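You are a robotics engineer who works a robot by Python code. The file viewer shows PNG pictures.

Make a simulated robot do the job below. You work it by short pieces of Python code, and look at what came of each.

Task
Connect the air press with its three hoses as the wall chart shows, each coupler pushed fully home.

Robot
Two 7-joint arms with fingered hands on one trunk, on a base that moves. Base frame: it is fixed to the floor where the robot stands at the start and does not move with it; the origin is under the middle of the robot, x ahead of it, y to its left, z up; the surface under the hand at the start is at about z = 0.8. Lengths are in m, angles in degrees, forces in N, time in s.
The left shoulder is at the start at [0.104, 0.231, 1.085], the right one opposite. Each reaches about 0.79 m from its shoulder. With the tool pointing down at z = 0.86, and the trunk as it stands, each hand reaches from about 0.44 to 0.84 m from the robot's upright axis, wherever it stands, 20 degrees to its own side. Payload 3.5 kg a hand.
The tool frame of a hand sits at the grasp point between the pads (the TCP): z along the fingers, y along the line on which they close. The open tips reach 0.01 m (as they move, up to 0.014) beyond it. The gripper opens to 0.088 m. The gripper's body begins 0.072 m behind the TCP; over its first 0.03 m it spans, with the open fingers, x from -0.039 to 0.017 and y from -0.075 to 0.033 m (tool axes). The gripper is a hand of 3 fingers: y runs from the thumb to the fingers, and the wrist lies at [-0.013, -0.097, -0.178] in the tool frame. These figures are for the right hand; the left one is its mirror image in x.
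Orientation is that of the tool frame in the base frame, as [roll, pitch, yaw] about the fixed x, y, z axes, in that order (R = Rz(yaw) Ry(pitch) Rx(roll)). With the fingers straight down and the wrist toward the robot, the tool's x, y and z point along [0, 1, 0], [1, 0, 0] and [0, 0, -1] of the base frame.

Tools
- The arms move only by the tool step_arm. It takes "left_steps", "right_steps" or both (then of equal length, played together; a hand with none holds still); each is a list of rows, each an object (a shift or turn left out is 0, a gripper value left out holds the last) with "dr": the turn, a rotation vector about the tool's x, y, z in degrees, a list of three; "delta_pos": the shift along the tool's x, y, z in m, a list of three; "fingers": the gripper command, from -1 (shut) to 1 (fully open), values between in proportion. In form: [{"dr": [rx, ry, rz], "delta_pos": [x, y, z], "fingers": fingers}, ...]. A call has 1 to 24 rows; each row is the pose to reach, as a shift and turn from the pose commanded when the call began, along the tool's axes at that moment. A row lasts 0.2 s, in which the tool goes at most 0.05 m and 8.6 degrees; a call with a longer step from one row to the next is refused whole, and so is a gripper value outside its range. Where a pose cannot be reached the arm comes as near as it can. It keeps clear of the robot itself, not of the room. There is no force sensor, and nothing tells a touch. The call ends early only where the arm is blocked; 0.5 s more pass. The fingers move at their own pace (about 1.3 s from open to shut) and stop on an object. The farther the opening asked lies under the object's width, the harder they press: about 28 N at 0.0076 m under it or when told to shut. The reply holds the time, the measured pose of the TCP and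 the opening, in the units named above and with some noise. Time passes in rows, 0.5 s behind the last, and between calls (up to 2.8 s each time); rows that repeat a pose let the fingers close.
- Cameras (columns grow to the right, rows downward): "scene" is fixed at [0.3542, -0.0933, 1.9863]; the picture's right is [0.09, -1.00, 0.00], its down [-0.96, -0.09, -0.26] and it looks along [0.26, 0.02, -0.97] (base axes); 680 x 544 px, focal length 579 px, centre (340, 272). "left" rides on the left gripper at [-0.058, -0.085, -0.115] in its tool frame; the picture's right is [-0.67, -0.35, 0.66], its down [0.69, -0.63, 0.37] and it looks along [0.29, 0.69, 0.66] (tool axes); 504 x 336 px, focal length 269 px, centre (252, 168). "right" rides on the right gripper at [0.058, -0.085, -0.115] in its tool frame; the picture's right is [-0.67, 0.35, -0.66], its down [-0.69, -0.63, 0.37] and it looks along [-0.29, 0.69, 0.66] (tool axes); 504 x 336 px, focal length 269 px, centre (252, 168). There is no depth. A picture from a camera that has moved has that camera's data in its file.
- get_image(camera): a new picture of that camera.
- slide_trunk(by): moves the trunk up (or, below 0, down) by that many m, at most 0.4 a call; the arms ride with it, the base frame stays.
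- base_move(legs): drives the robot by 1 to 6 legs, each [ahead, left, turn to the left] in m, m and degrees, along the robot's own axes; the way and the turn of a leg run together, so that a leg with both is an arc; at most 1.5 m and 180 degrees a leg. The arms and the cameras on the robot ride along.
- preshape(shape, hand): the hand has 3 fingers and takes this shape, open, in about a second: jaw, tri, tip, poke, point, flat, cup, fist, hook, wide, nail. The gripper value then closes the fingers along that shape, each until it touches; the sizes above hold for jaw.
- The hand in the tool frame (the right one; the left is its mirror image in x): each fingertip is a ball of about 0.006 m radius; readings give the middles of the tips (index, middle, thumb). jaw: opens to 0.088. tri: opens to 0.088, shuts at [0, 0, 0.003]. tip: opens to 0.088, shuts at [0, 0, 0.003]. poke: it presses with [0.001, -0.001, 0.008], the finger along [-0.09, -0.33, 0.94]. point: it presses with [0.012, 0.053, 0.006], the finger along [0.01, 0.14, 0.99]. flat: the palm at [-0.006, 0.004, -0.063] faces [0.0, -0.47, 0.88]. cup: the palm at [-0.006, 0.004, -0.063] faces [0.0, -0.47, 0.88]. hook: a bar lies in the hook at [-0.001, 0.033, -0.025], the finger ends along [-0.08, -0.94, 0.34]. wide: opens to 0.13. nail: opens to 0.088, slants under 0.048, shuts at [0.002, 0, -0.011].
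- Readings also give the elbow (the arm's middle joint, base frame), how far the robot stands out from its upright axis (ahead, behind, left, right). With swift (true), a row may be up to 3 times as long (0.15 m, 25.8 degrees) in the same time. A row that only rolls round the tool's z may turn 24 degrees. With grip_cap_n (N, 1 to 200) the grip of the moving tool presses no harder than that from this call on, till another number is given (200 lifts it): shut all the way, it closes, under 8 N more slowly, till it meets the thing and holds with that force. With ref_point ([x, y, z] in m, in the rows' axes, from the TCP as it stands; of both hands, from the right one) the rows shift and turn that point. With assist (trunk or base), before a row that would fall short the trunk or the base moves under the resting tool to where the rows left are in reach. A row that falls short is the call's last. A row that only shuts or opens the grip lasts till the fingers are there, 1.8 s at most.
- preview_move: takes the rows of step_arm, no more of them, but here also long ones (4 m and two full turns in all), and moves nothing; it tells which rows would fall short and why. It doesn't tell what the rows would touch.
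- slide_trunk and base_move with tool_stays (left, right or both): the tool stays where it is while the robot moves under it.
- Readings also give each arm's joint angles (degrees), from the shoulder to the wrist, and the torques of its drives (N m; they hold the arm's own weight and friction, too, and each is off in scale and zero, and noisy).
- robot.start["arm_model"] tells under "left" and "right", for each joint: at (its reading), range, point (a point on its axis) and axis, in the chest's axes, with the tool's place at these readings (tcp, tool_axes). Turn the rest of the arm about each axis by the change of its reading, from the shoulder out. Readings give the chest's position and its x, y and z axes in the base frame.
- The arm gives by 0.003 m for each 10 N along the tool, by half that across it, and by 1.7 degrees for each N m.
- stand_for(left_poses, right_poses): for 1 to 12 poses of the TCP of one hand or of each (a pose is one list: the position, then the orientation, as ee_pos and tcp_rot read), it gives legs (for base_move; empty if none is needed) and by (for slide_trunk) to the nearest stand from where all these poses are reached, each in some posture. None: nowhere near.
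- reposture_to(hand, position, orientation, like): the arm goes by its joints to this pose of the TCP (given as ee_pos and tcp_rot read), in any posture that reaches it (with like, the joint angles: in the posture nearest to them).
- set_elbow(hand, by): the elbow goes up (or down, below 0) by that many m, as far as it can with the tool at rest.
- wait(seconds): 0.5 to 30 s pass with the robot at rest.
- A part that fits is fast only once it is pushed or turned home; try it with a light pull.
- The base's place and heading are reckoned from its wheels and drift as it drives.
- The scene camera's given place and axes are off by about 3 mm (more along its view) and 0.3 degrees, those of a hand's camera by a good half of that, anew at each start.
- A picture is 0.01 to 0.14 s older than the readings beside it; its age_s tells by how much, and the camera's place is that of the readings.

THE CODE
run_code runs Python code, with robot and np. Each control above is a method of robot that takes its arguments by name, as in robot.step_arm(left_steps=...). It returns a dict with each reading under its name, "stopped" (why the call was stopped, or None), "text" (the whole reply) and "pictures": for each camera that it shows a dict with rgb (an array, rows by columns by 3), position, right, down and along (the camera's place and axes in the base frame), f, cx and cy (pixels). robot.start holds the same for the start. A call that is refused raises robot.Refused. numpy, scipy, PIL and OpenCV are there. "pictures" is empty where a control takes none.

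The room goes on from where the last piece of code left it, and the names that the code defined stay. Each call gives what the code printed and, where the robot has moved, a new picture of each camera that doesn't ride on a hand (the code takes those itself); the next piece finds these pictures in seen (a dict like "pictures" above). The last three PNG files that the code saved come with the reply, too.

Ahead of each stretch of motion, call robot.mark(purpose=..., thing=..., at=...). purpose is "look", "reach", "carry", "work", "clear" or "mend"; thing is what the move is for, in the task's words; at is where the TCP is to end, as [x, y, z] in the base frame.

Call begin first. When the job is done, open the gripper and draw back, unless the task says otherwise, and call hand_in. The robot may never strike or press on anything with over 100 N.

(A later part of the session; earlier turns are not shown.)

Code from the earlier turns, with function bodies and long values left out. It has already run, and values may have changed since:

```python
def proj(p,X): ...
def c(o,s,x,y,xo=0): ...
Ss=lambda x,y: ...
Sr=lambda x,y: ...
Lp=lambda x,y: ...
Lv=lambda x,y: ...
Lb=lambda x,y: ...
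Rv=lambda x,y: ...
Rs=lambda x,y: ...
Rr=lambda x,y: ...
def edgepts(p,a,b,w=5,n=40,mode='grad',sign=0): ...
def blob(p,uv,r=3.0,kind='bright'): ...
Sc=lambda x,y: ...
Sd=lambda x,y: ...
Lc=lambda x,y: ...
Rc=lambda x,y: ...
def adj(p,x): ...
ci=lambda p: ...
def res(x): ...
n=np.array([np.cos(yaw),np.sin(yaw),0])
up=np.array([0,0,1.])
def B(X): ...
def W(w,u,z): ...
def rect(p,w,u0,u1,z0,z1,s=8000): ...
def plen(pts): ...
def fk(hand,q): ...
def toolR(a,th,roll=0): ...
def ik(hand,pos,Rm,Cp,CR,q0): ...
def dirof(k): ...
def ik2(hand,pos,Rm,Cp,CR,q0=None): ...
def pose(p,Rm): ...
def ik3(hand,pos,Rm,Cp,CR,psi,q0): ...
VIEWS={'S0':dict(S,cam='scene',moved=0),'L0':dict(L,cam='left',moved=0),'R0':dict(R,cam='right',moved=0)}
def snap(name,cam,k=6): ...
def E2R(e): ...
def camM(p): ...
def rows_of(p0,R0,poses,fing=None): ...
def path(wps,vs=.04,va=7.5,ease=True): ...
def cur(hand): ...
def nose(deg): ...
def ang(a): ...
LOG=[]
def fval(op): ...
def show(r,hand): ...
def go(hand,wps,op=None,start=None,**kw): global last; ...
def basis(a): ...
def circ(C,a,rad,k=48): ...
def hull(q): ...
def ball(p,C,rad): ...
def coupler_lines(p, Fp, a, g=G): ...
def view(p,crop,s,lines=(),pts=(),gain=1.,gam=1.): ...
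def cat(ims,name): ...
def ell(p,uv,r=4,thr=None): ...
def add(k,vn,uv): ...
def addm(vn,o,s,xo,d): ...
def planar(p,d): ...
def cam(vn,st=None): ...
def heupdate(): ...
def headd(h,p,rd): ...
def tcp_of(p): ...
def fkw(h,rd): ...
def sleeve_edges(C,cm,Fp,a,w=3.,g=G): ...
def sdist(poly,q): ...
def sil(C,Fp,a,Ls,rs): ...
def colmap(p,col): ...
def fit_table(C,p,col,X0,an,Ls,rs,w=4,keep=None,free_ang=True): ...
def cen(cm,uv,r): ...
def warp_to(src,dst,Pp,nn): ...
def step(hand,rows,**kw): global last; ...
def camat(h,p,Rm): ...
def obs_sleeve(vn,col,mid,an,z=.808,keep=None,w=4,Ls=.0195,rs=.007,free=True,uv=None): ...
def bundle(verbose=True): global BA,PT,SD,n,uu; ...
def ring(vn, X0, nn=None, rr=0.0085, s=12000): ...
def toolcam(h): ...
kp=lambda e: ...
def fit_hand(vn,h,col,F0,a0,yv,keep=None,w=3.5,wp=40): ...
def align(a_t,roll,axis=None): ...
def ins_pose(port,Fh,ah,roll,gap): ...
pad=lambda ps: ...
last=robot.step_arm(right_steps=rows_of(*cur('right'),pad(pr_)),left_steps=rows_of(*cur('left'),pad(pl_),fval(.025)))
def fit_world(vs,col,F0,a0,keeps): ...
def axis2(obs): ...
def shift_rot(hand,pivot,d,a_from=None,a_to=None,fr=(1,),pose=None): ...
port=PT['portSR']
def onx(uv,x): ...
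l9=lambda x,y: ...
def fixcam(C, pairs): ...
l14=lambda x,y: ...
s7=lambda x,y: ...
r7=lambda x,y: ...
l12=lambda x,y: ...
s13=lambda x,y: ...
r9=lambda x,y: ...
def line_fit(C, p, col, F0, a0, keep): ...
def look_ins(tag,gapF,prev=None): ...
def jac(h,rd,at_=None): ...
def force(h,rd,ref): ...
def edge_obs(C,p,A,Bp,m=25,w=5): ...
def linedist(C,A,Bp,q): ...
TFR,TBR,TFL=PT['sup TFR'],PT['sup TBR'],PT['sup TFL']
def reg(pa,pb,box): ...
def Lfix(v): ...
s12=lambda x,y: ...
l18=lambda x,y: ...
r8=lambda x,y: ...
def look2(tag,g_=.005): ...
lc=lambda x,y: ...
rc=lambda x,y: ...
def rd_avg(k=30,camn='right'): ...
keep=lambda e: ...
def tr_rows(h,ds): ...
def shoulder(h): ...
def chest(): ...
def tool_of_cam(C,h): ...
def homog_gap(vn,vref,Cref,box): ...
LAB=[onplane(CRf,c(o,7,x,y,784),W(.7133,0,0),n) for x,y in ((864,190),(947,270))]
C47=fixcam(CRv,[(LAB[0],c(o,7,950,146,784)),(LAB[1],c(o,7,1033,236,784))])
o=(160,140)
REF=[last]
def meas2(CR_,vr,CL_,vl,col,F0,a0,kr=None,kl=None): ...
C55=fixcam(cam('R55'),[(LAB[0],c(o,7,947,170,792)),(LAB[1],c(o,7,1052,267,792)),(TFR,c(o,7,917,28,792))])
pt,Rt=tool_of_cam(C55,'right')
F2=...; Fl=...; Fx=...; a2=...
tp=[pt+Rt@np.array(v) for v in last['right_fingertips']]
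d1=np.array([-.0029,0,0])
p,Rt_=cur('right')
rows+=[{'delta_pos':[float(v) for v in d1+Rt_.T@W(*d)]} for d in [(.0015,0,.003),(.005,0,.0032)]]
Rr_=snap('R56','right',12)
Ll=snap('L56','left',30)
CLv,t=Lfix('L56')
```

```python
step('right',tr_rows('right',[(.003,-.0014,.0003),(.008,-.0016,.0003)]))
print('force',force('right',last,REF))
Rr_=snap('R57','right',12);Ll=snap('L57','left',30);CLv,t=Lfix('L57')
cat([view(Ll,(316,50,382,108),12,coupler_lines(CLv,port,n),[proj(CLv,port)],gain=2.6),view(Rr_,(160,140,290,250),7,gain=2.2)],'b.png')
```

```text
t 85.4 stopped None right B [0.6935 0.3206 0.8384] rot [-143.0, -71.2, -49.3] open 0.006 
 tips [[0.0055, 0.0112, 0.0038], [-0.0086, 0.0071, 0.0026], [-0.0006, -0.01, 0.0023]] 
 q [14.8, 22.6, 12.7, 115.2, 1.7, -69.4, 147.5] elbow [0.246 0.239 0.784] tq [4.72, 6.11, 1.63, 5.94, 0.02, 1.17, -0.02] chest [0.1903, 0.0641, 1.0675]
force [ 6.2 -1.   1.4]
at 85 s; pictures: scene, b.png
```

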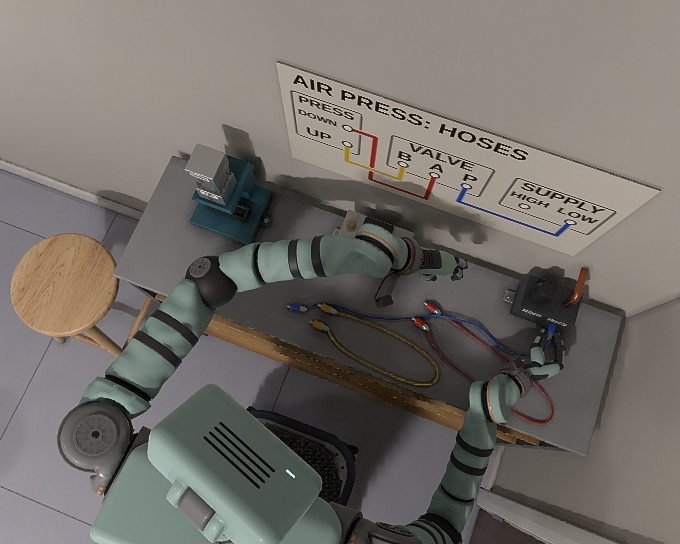

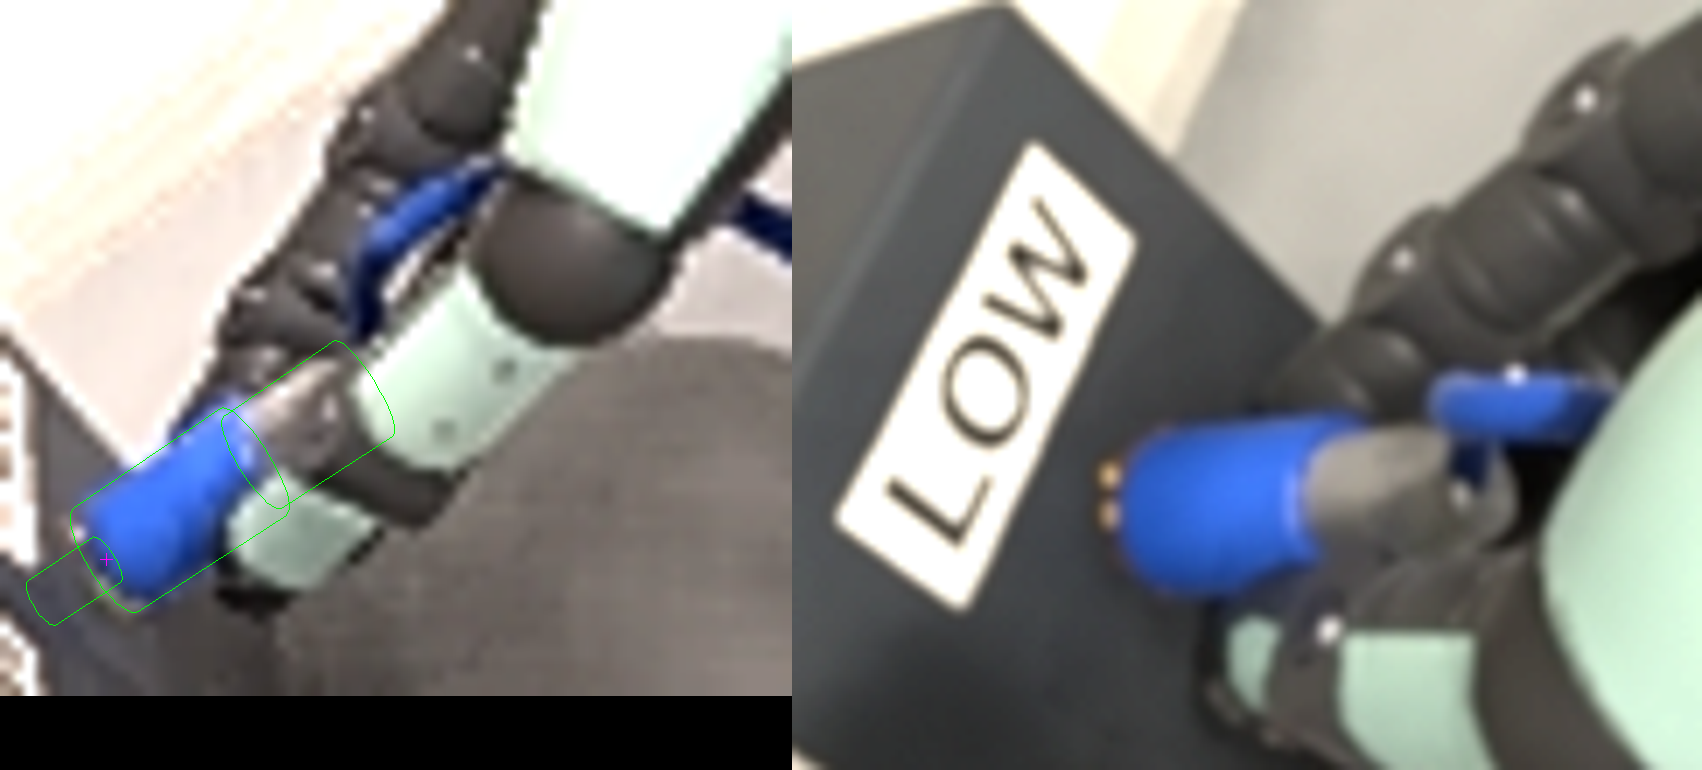

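```python
C57=fixcam(cam('R57'),[(LAB[0],c(o,7,1033,139,792)),(LAB[1],c(o,7,1139,240,792)),(TFR,c(o,7,1003,-2,792))])
pt,Rt=tool_of_cam(C57,'right');print(B(pt))
F2,a2,Fx,Fl=meas2(C57,'R57',CLv,'L57','b',port+W(-.0005,0,0),n,lambda e:(e[:,0]<218)|((e[:,1]<205)&(e[:,0]<238)),lambda e:(e[:,0]<333)|(e[:,1]<86))
print(B(a2),B(Fx-port),B(Fl-port),'grip pt',B(F2-a2*.016-port),'in tool',Rt.T@(F2-a2*.016-pt))
tp=[pt+Rt@np.array(v) for v in last['right_fingertips']]
for v in tp:print('tip',B(v-port))
cat([view(VIEWS['L57'],(316,50,382,108),12,coupler_lines(CLv,F2,a2),[proj(CLv,v) for v in tp],gain=2.6),view(VIEWS['R57'],(160,140,290,250),7,coupler_lines(C57,F2,a2),[proj(C57,v) for v in tp],gain=2.2)],'b.png')
```

```text
cam fix mm [-1.9 -1.3  0.5] [ 0.05 -0.09  0.07] res [-0.1  0.3 -0.8 -0.2  0.7 -0.2]
[0.6941 0.3212 0.8384]
[ 0.9969  0.0423 -0.0657] [-0.0006 -0.0003 -0.0002] [-0.0019 -0.0002 -0.0004] grip pt [-0.0172 -0.0009  0.0006] in tool [ 0.0037 -0.0003  0.0003]
tip [-0.013   0.0104 -0.0008]
tip [-0.0181  0.004  -0.013 ]
tip [-0.0167 -0.0113 -0.0021]
at 85 s; pictures: b.png
```

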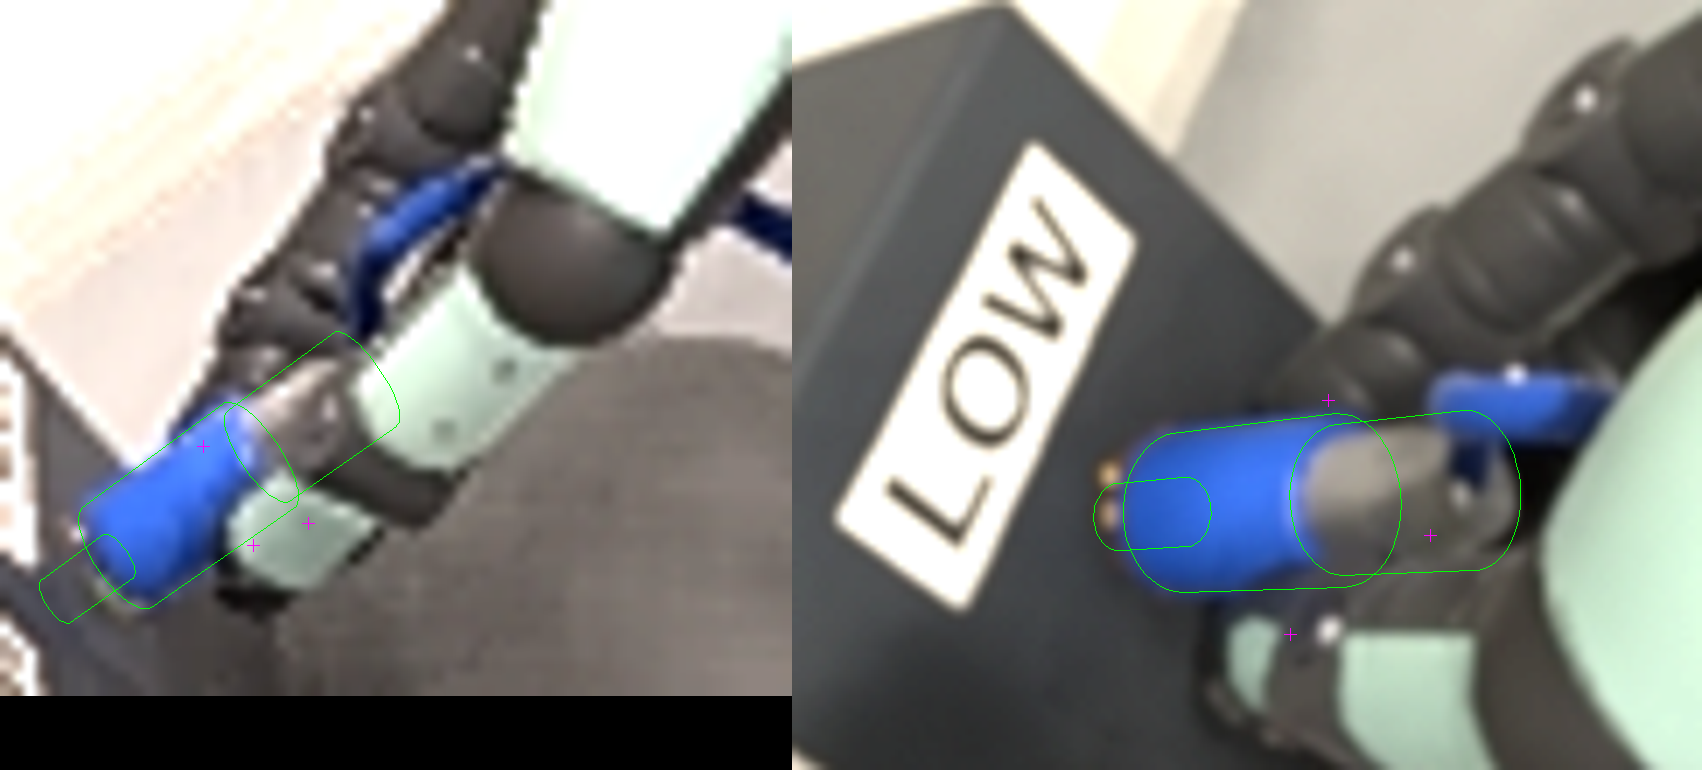

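```python
rows=tr_rows('right',[(.0,.0005,.0005),(.002,.0005,.0005),(.004,.0005,.0005)])
for r_ in rows:r_['fingers']=fval(.002)
step('right',rows,grip_cap_n=16)
print('force',force('right',last,REF))
Rr_=snap('R58','right',12);Ll=snap('L58','left',30);CLv,t=Lfix('L58')
cat([view(Ll,(316,50,382,108),12,coupler_lines(CLv,port,n),[proj(CLv,port)],gain=2.6),view(Rr_,(160,140,290,250),7,gain=2.2)],'b.png')
```

```text
t 86.6 stopped None right B [0.6961 0.3225 0.8384] rot [-143.0, -71.2, -49.4] open 0.0051 
 tips [[0.0055, 0.0112, 0.0038], [-0.0084, 0.0026, 0.0009], [-0.0025, -0.0087, 0.0016]] 
 q [15.4, 22.7, 12.8, 114.6, 1.8, -69.4, 147.3] elbow [0.251 0.243 0.782] tq [5.82, 6.14, 1.25, 5.97, 0.15, 1.68, 0.0] chest [0.1885, 0.0656, 1.0677]
force [10.8 -1.2  1.9]
at 87 s; pictures: scene, b.png
```

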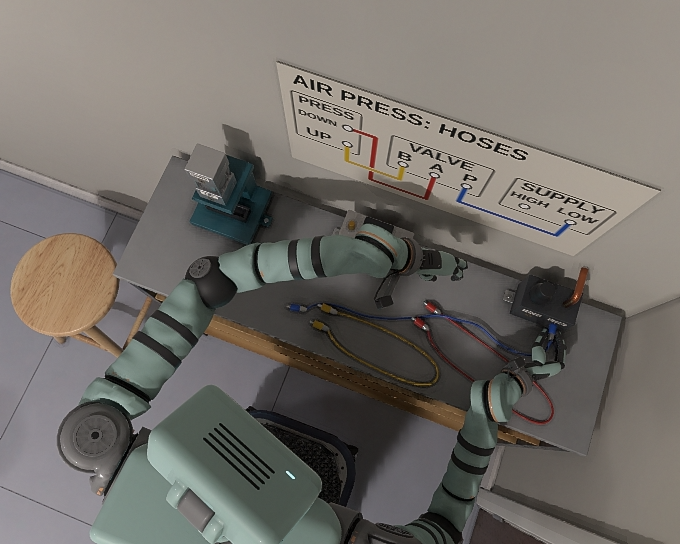

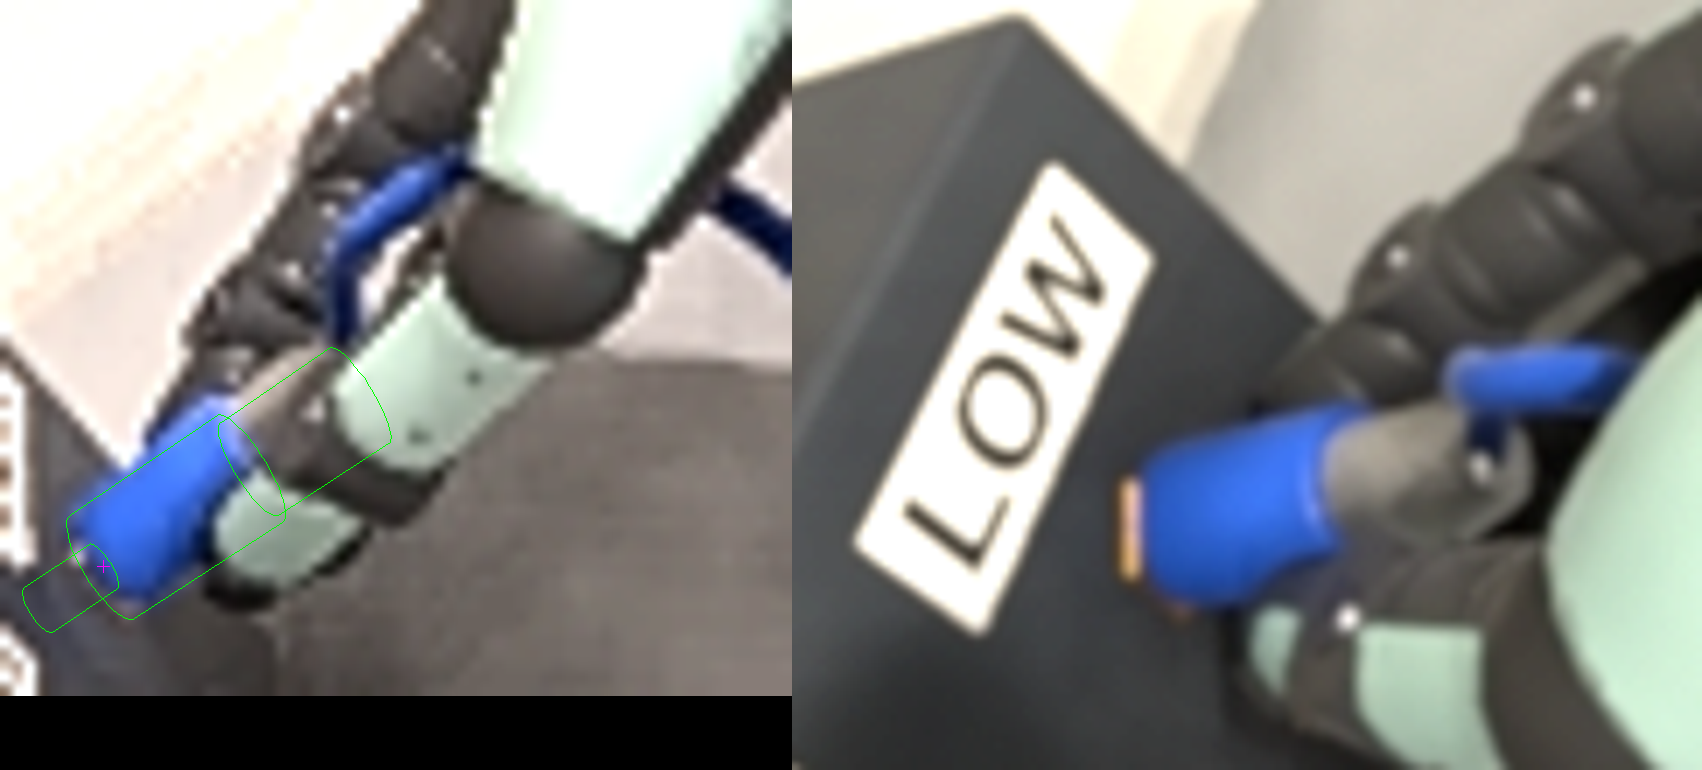

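```python
step('right',tr_rows('right',[(0,-.001,-.0015),(-.004,-.001,-.0015),(-.0085,-.001,-.0015)]))
print('force',force('right',last,REF))
Rr_=snap('R59','right',12);Ll=snap('L59','left',30);CLv,t=Lfix('L59')
cat([view(Ll,(316,50,382,108),12,coupler_lines(CLv,port,n),[proj(CLv,port)],gain=2.6),view(Rr_,(160,140,290,250),7,gain=2.2)],'b.png')
```

```text
t 87.7 stopped None right B [0.6936 0.3202 0.8362] rot [-143.0, -71.2, -49.3] open 0.0048 
 tips [[0.0055, 0.0112, 0.0038], [-0.009, 0.0032, 0.0013], [0.0018, -0.0082, 0.0011]] 
 q [14.4, 22.9, 12.4, 115.5, 1.6, -69.4, 148.1] elbow [0.248 0.242 0.781] tq [2.68, 5.25, 1.86, 6.22, -0.12, 0.35, -0.02] chest [0.1902, 0.0633, 1.0669]
force [-3.2 -2.1  0.9]
at 88 s; pictures: scene, b.png
```

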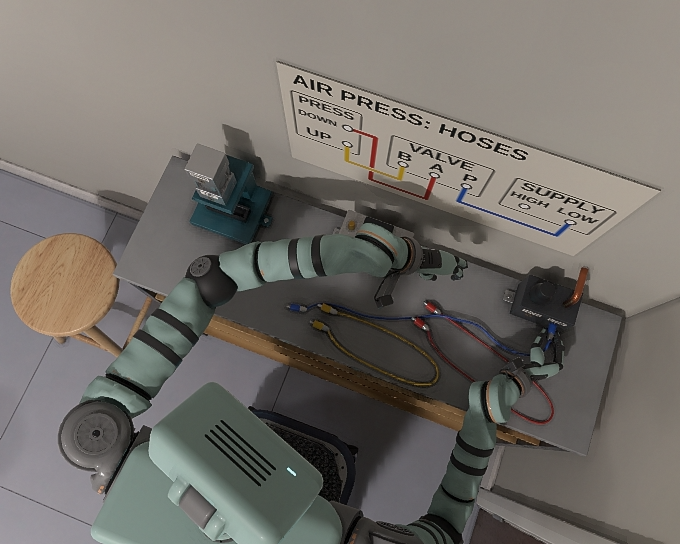

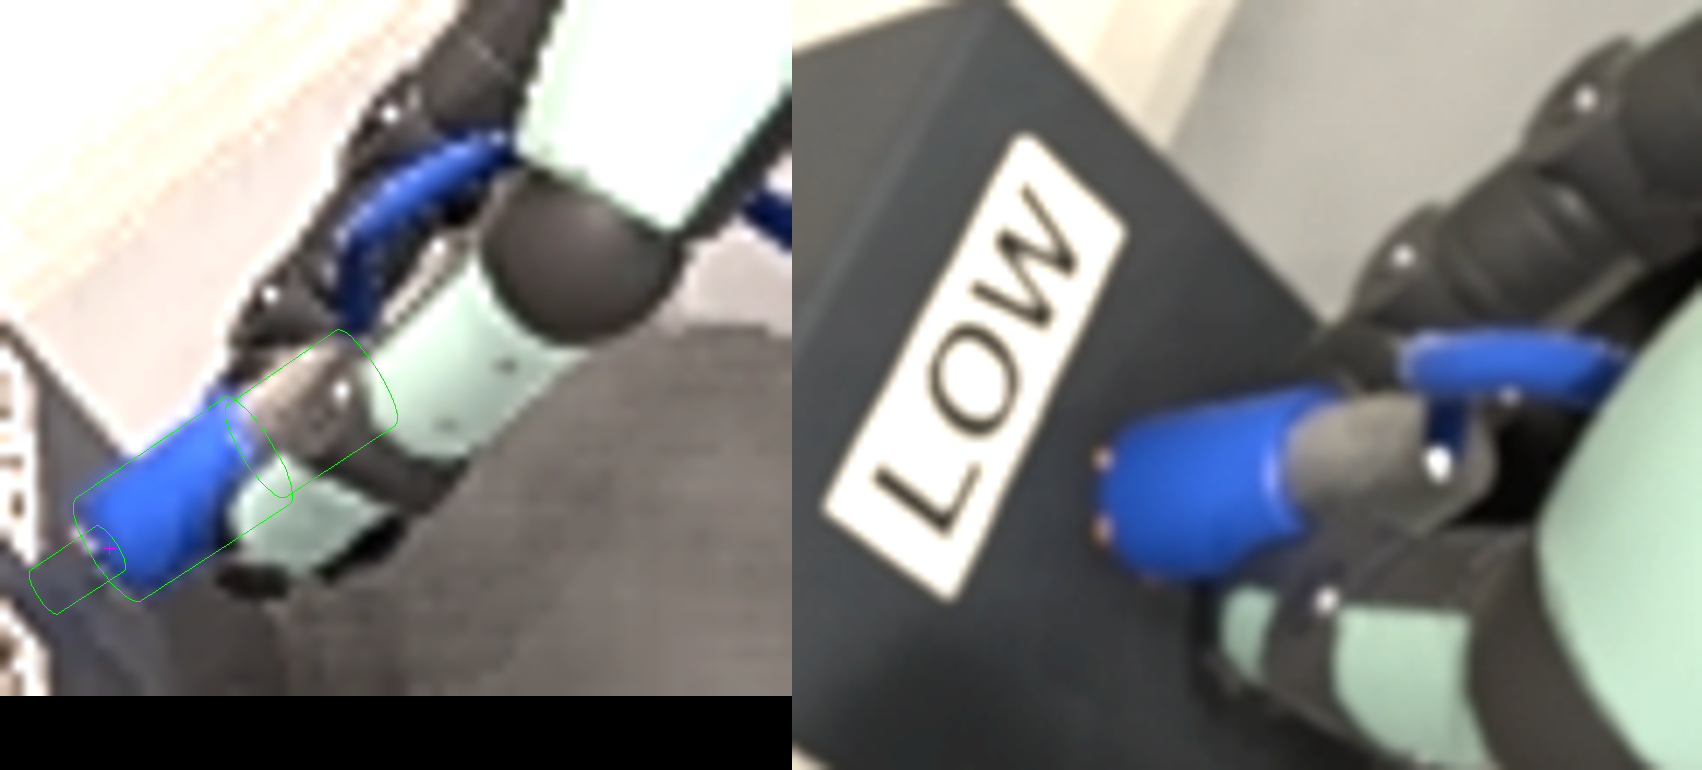

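```python
step('right',tr_rows('right',[(-.003,-.0005,0)]))
print('force',force('right',last,REF))
Rr_=snap('R60','right',12);Ll=snap('L60','left',30);CLv,t=Lfix('L60')
cat([view(Ll,(316,50,382,108),12,coupler_lines(CLv,port,n),[proj(CLv,port)],gain=2.6),view(Rr_,(160,140,290,250),7,gain=2.2)],'b.png')
```

```text
t 88.5 stopped None right B [0.6894 0.3201 0.8352] rot [-143.0, -70.9, -49.3] open 0.0037 
 tips [[0.0061, 0.008, 0.0038], [-0.009, 0.0032, 0.0013], [-0.0001, -0.0017, 0.0]] 
 q [13.8, 22.8, 12.5, 116.1, 1.8, -69.5, 148.0] elbow [0.245 0.243 0.779] tq [4.47, 6.11, 2.15, 8.84, -0.23, 1.19, 0.05] chest [0.1897, 0.0628, 1.0668]
force [-4.2 -4.6  6.1]
at 88 s; pictures: scene, b.png
```

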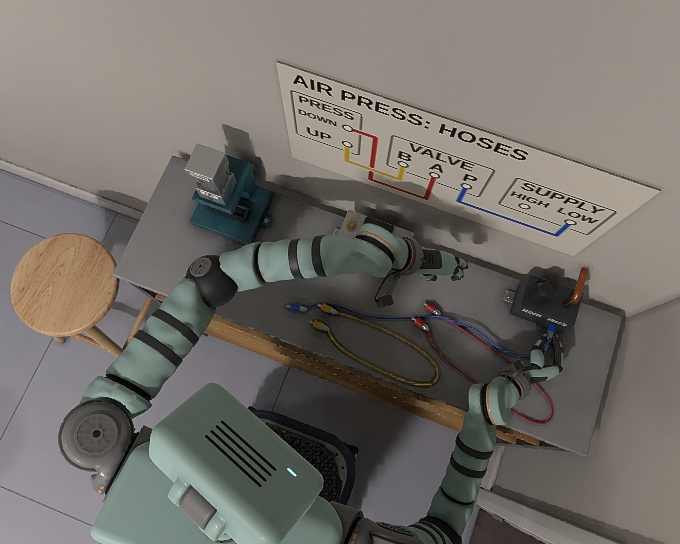

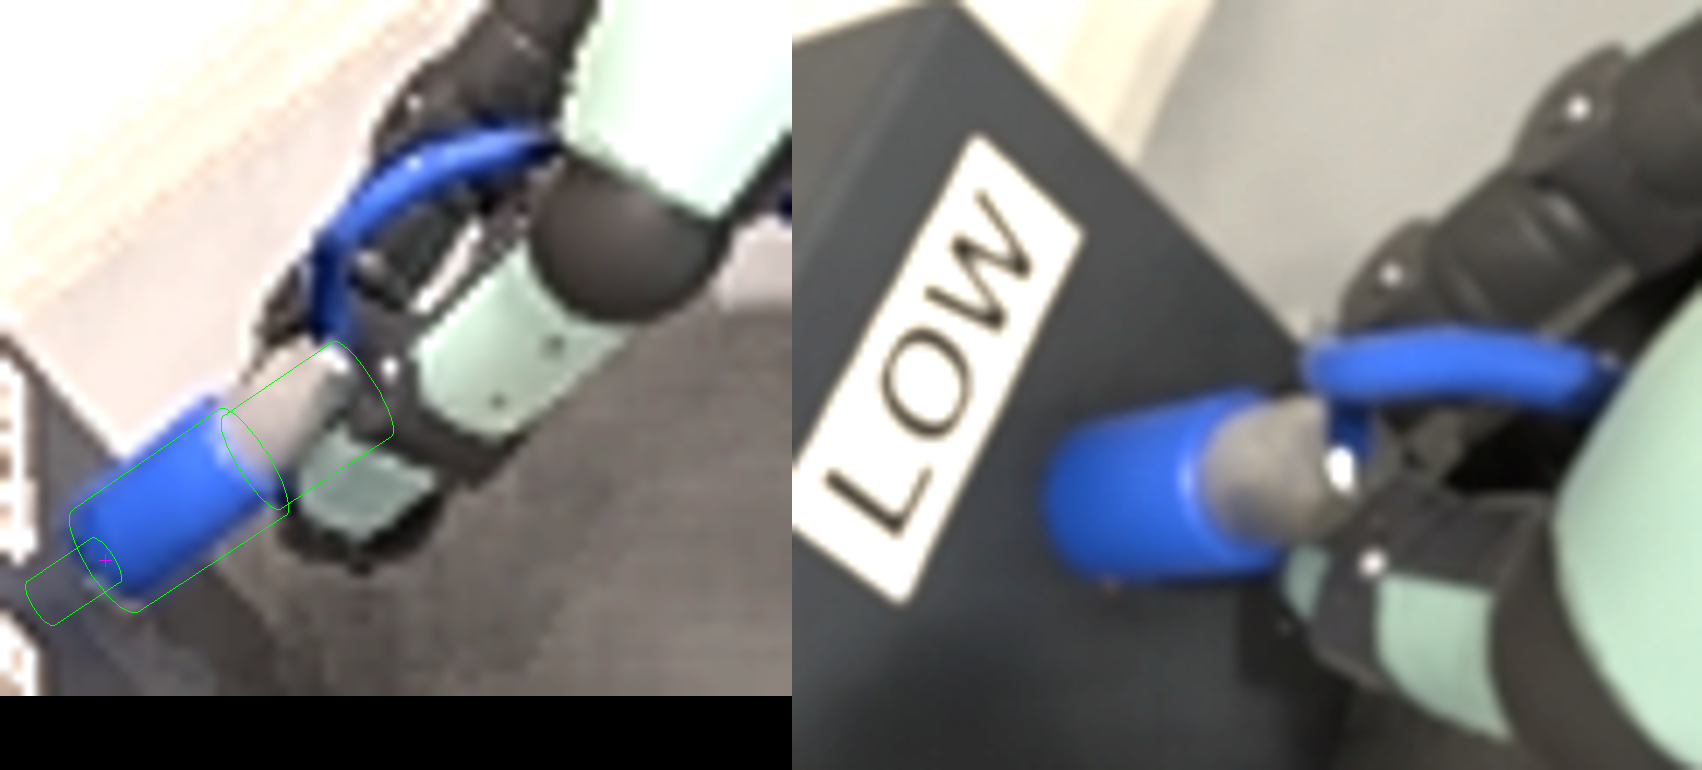

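```python
robot.mark(purpose='clear',thing='blue hose coupler in SUPPLY LOW',at=[float(v) for v in port-n*.035])
rows=tr_rows('right',[(0,0,0),(-.003,.001,0)])
for r_ in rows:r_['fingers']=fval(.030)
step('right',rows)
Rr_=snap('R61','right',12);Ll=snap('L61','left',30);CLv,t=Lfix('L61')
cat([view(Ll,(316,50,382,108),12,coupler_lines(CLv,port,n),[proj(CLv,port)],gain=2.6),view(Rr_,(160,140,290,250),7,gain=2.2)],'b.png')
```

```text
t 90.0 stopped None right B [0.6862 0.3212 0.8363] rot [-143.2, -71.1, -48.8] open 0.0309 
 tips [[0.0054, 0.0201, 0.0034], [-0.0099, 0.0217, 0.0035], [-0.0002, -0.0217, 0.0016]] 
 q [13.1, 22.8, 12.7, 116.6, 2.0, -69.2, 147.9] elbow [0.241 0.245 0.783] tq [2.75, 5.81, 2.55, 5.65, -0.18, 0.33, -0.01] chest [0.1902, 0.0639, 1.068]
at 90 s; pictures: scene, b.png
```

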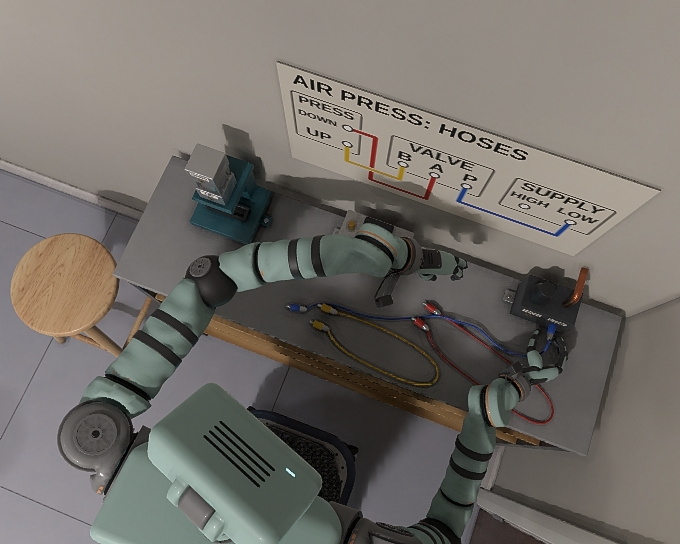

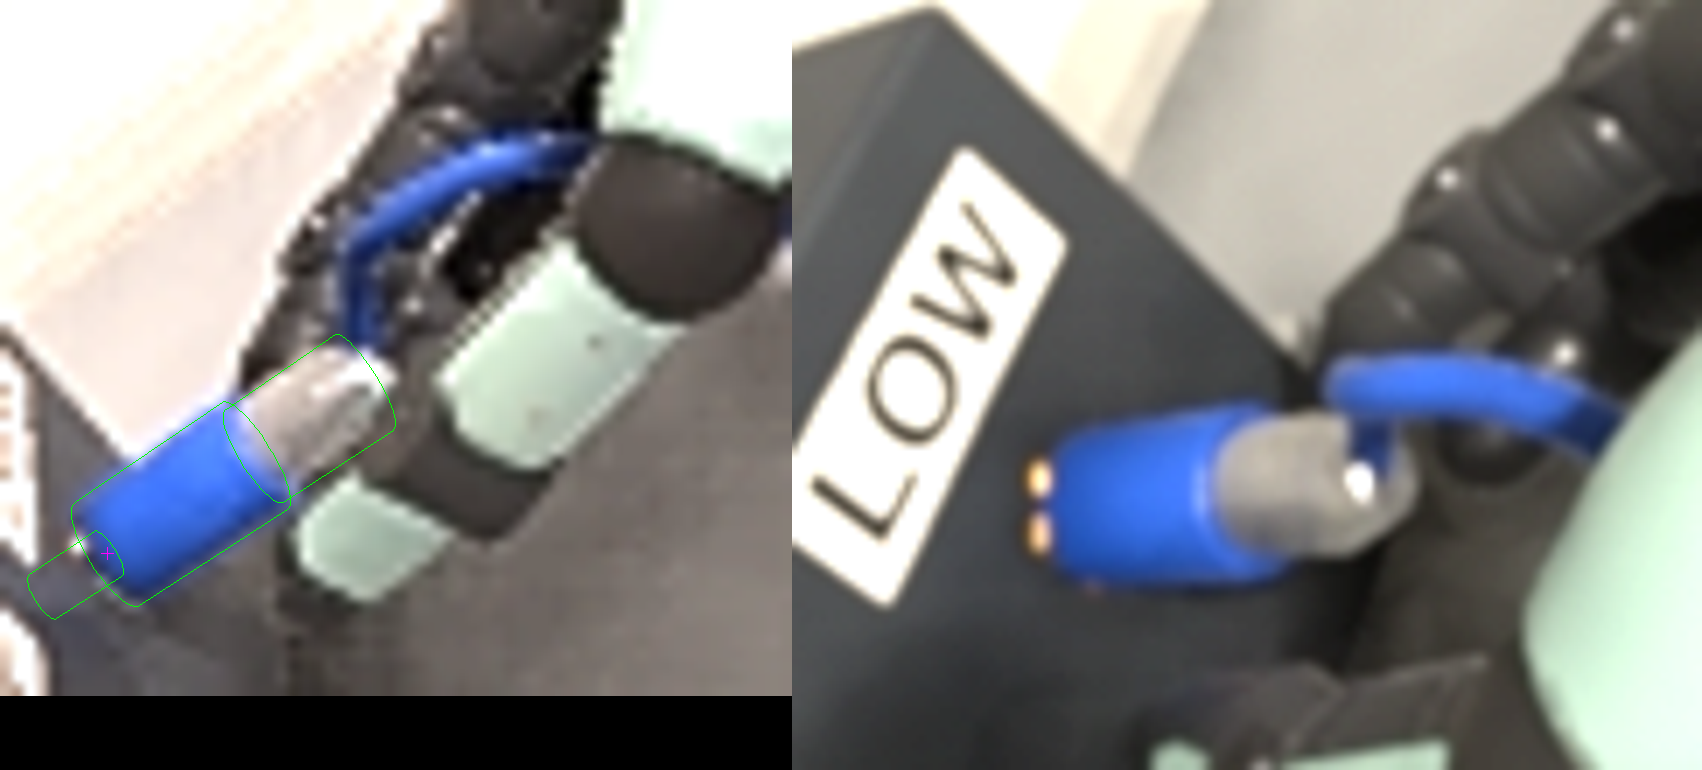

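```python
C61=fixcam(cam('R61'),[(LAB[0],c(o,7,964,143,792)),(LAB[1],c(o,7,1070,243,792)),(TFR,c(o,7,935,3,792))])
F2,a2,Fx,Fl=meas2(C61,'R61',CLv,'L61','b',port+W(-.0005,0,0),n,lambda e:(e[:,0]<218)|((e[:,1]<200)&(e[:,0]<228))|(e[:,1]>220),None)
print(B(a2),B(Fx-port),B(Fl-port))
cat([view(VIEWS['R61'],(185,185,255,235),12,coupler_lines(C61,port,n)[:1],gain=2.6),view(VIEWS['R47'],(185,185,255,235),12,coupler_lines(C47,port,n)[:1],gain=2.6)],'a.png')
ims=[]
for v in ('L45','L47','L57','L59','L61'):
    C_,t=Lfix(v);ims.append(view(VIEWS[v],(318,80,344,104),14,coupler_lines(C_,port,n)[:1],gain=2.6))
cat(ims,'b.png')
```

```text
cam fix mm [-2.1 -0.6  0.9] [ 0.03 -0.09  0.05] res [-0.1  0.3 -0.7 -0.5  0.7  0.1]
[ 0.9952  0.0521 -0.0827] [-0.0004 -0.0001 -0.0001] [-0.0012 -0.0001 -0.0002]
at 90 s; pictures: a.png, b.png
```

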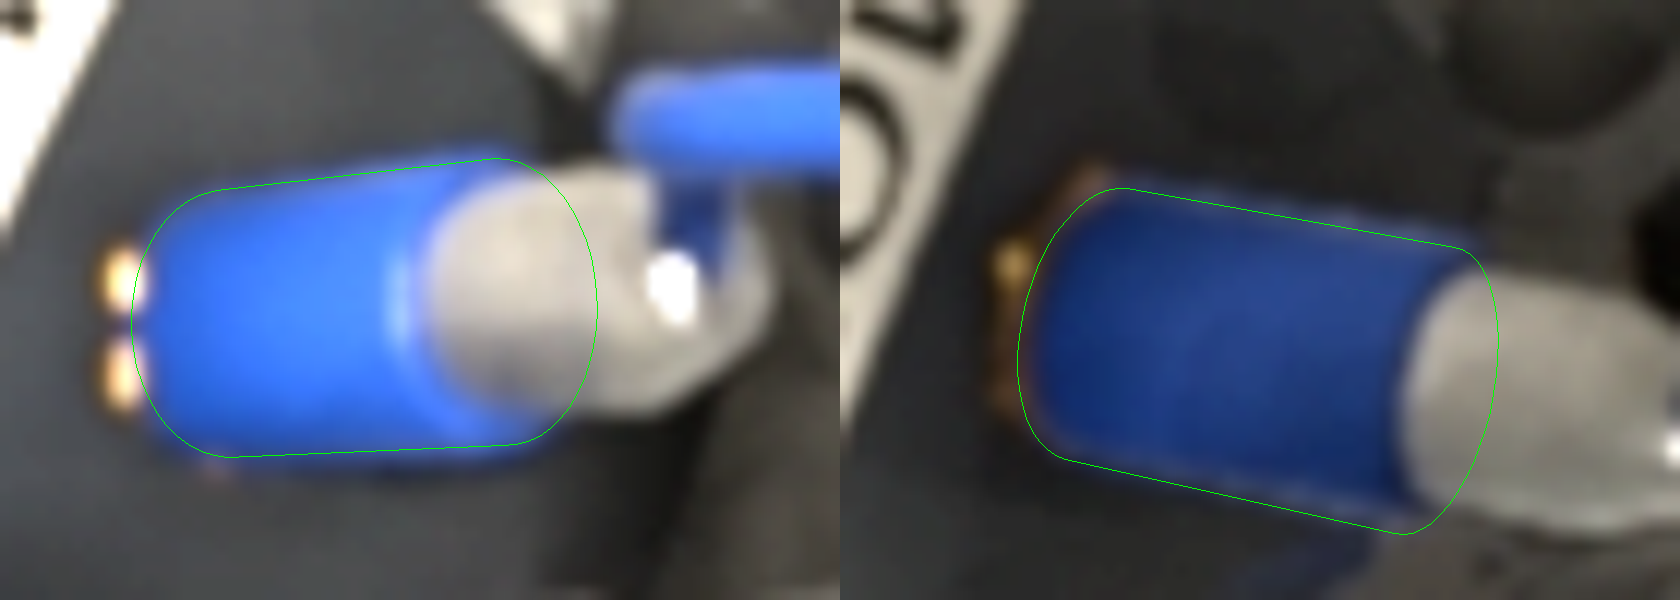

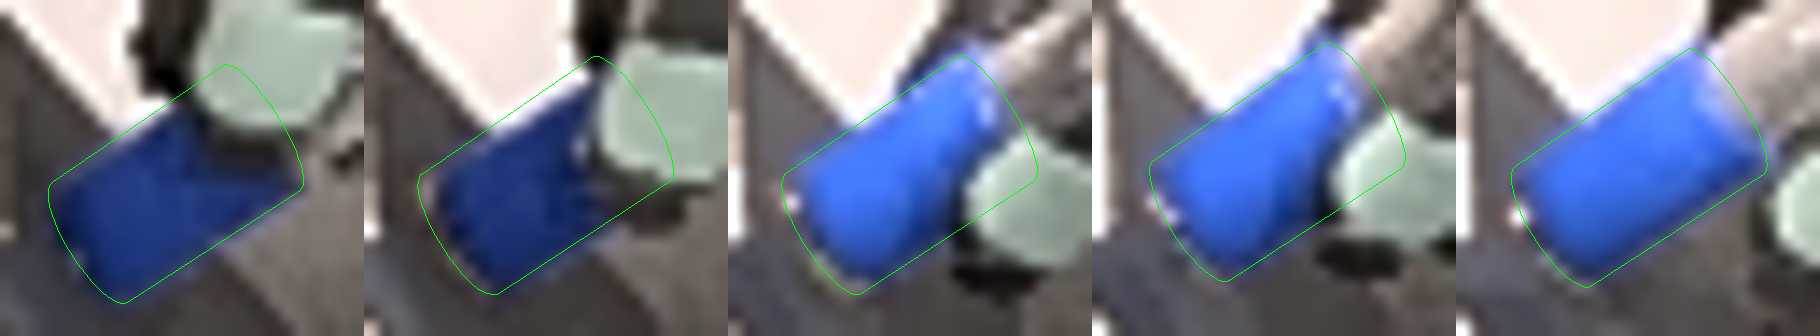

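```python
Ss_=snap('S61','scene',24)
cat([view(Ss_,(265,260,585,440),5,gain=1.6)],'a.png')
cat([view(VIEWS['L61'],(0,0,504,336),3,gain=1.4)],'b.png')
CS=cam('S61')
for k in ('portP','portA','portB','portSR','valve TFR','press base FR'):print(k,proj(CS,PT[k]).round(1))
```

```text
portP [390.5 264.7]
portA [368.7 256.8]
portB [347.1 249. ]
portSR [553.7 324. ]
valve TFR [402.9 263.2]
press base FR [248.6 243.2]
at 90 s; pictures: a.png, b.png
```

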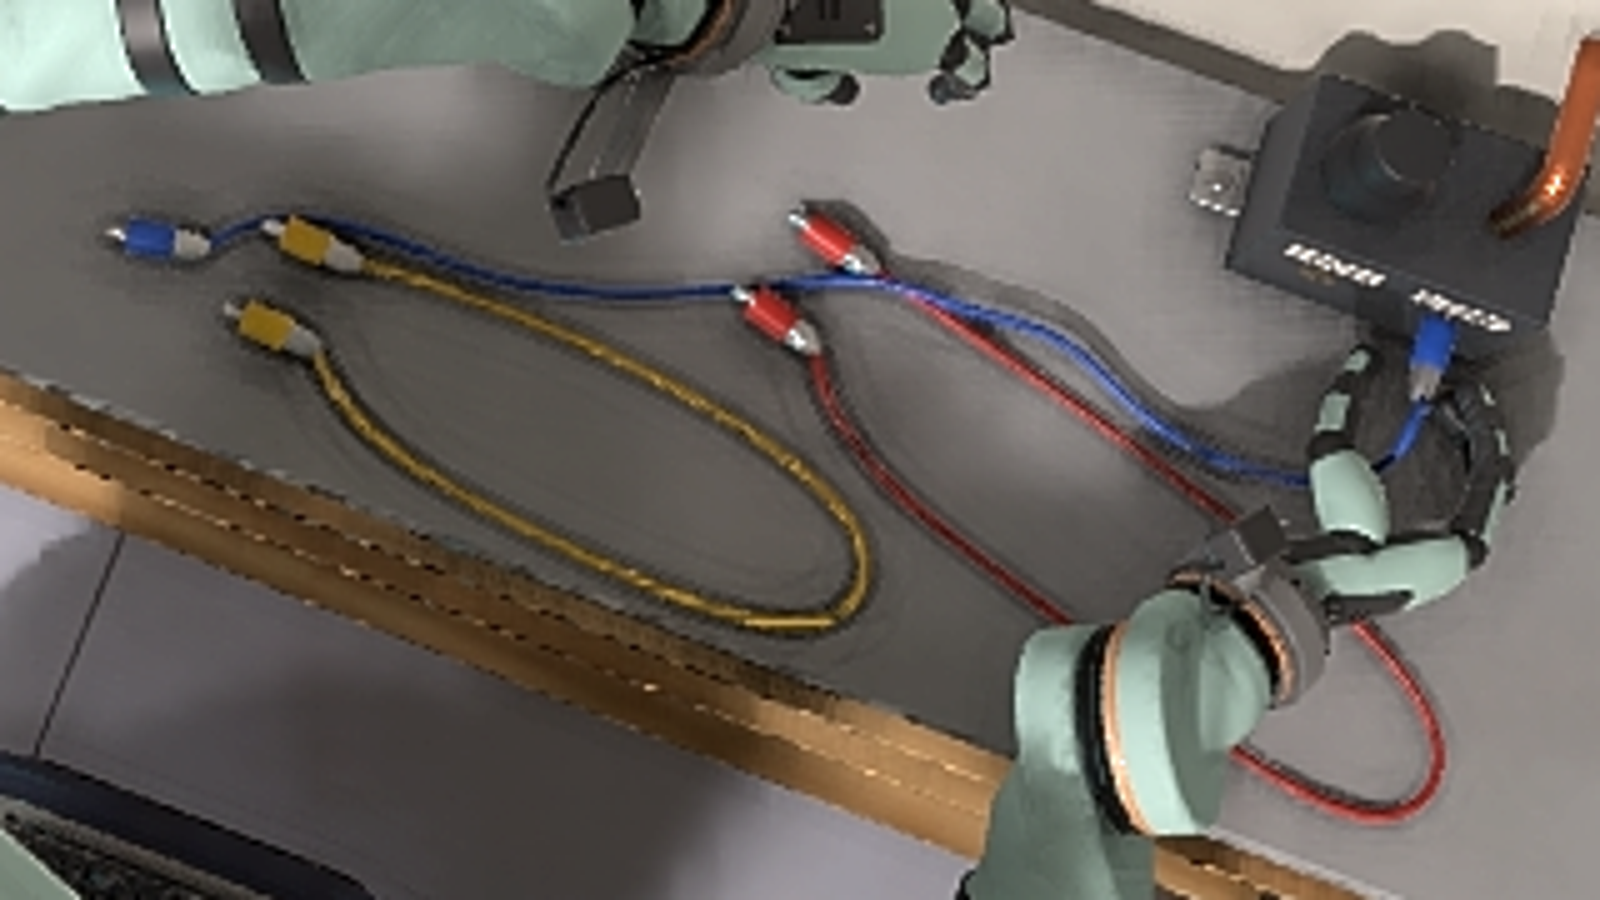

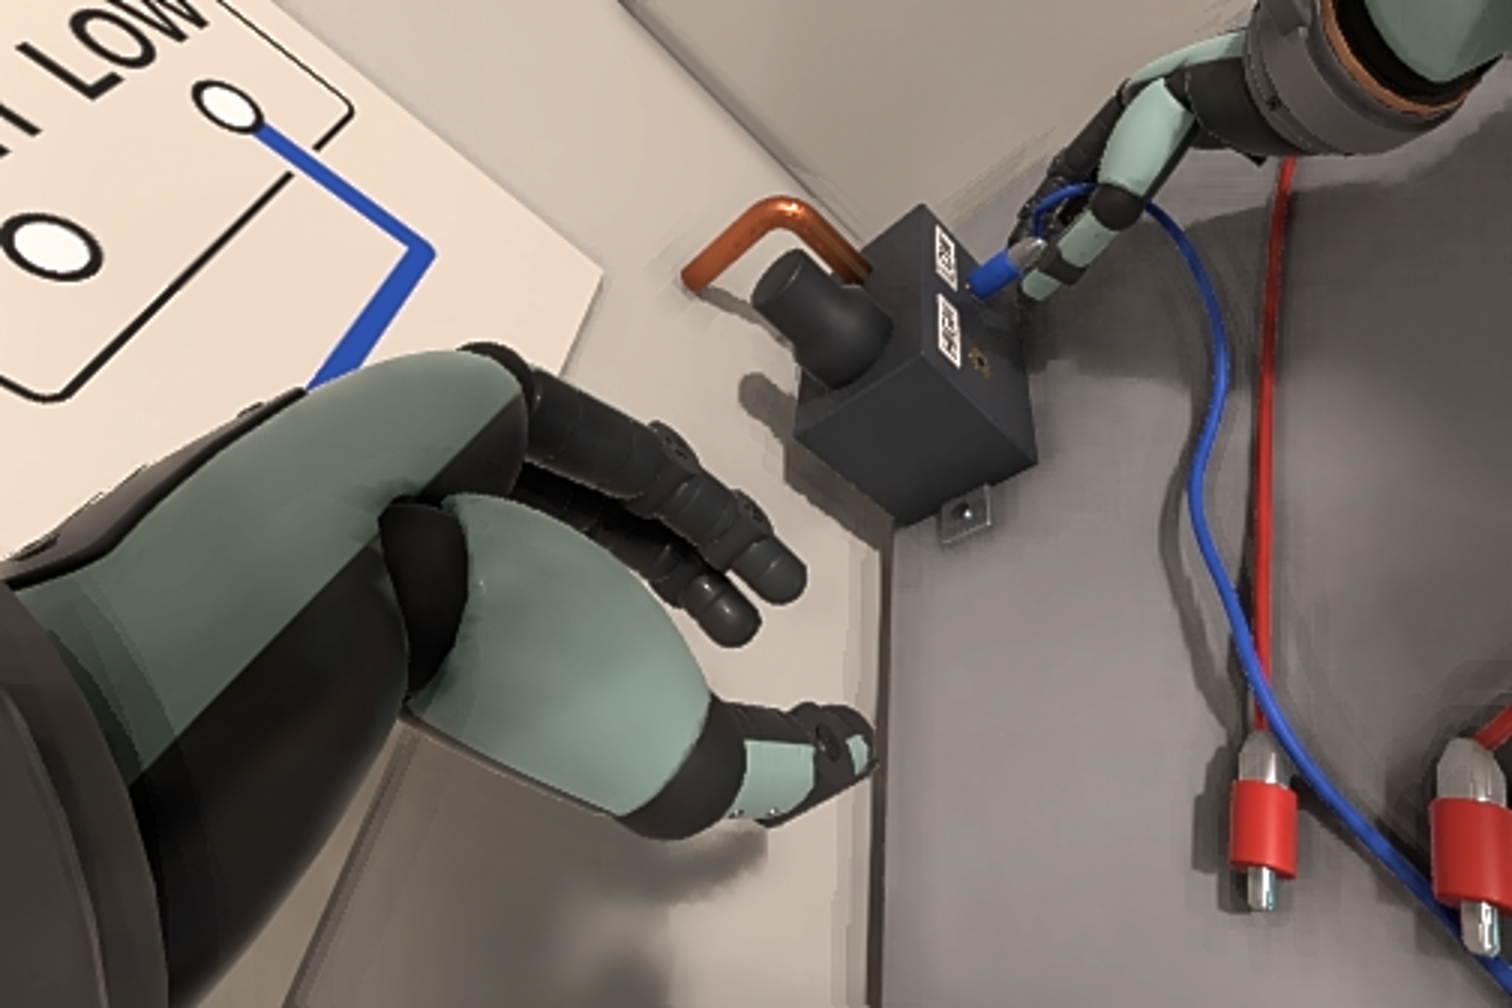

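```python
uvb=c((265,260),5,150,238)
_,Xb,anb=obs_sleeve('S61','b',None,103,z=.8086,uv=uvb,w=2.5)
robot.mark(purpose='reach',thing='free coupler of the blue hose',at=[float(v) for v in Xb])
last=robot.preshape(shape='tip',hand='left');LOG.append(last);show(last,'left')
Ll=snap('L62','left',8);Ss_=snap('S62','scene',8)
cat([view(Ll,(0,0,504,336),2,gain=1.6),view(Ss_,(400,230,490,300),8,gain=1.6)],'a.png')
```

```text
S61 mid [ 0.5628 -0.1807  0.8086] ang 101.2 res 0.2 33
t 90.9 stopped None left B [0.6976 0.0742 0.943 ] rot [165.2, 0.2, 9.5] open 0.0831 
 tips [[-0.0013, 0.0495, 0.0019], [0.0081, -0.0031, -0.0368], [-0.0002, -0.0489, 0.0005]] 
 q [93.2, 13.4, -50.7, 69.2, 84.5, -63.8, 20.5] elbow [ 0.514 -0.305  1.023] tq [10.87, 3.14, 4.81, 1.4, 0.23, 0.23, -0.14] chest [0.1902, 0.064, 1.068]
at 91 s; pictures: scene, a.png
```

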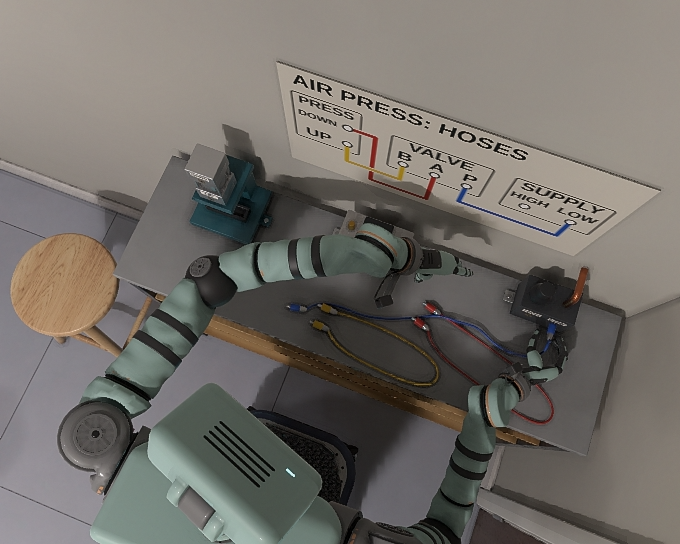

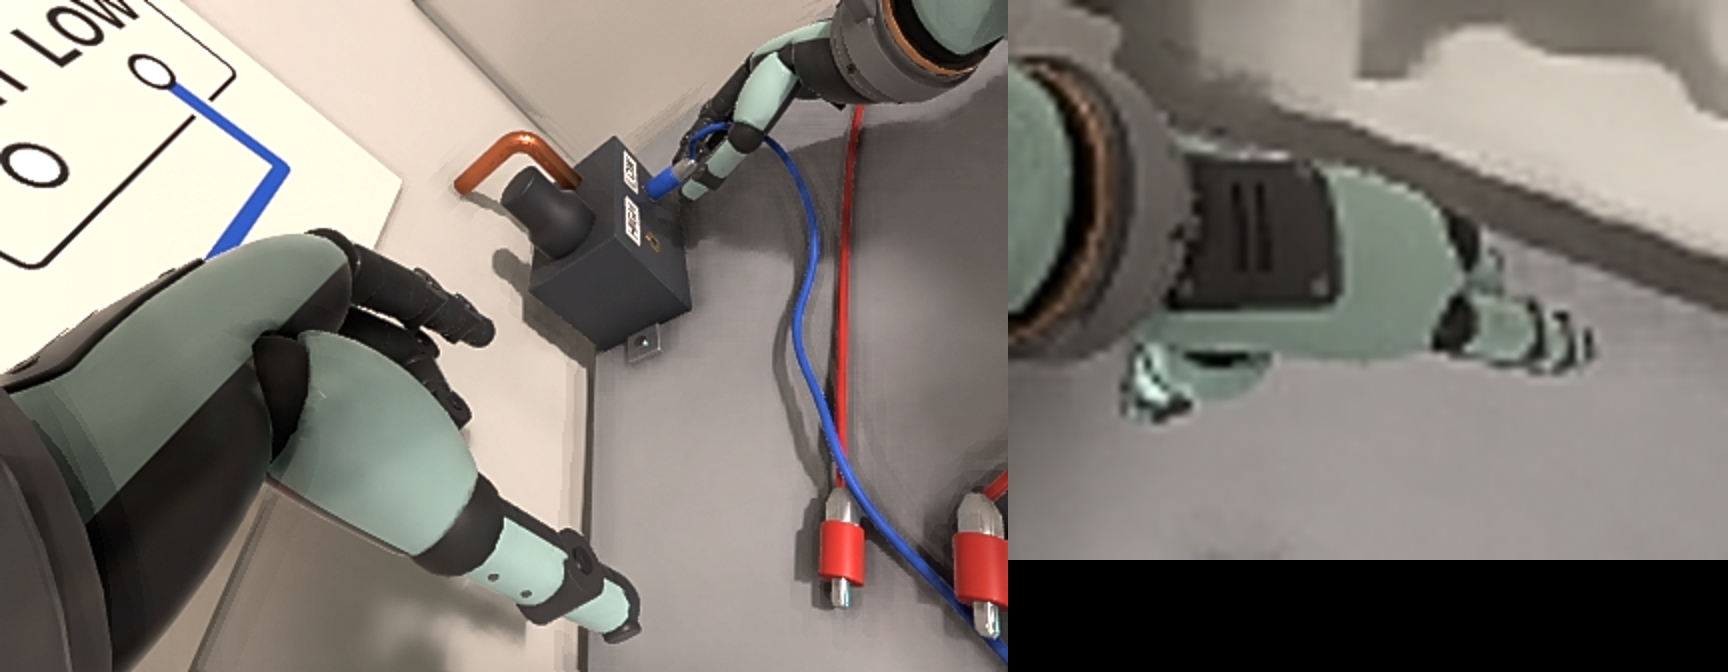

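```python
from matplotlib.path import Path as MP
```

```text
Traceback (most recent call last):
  File "code140", line 1, in <module>
    from matplotlib.path import Path as MP
ModuleNotFoundError: No module named 'matplotlib'
at 91 s; pictures: none, as the robot has not moved
```

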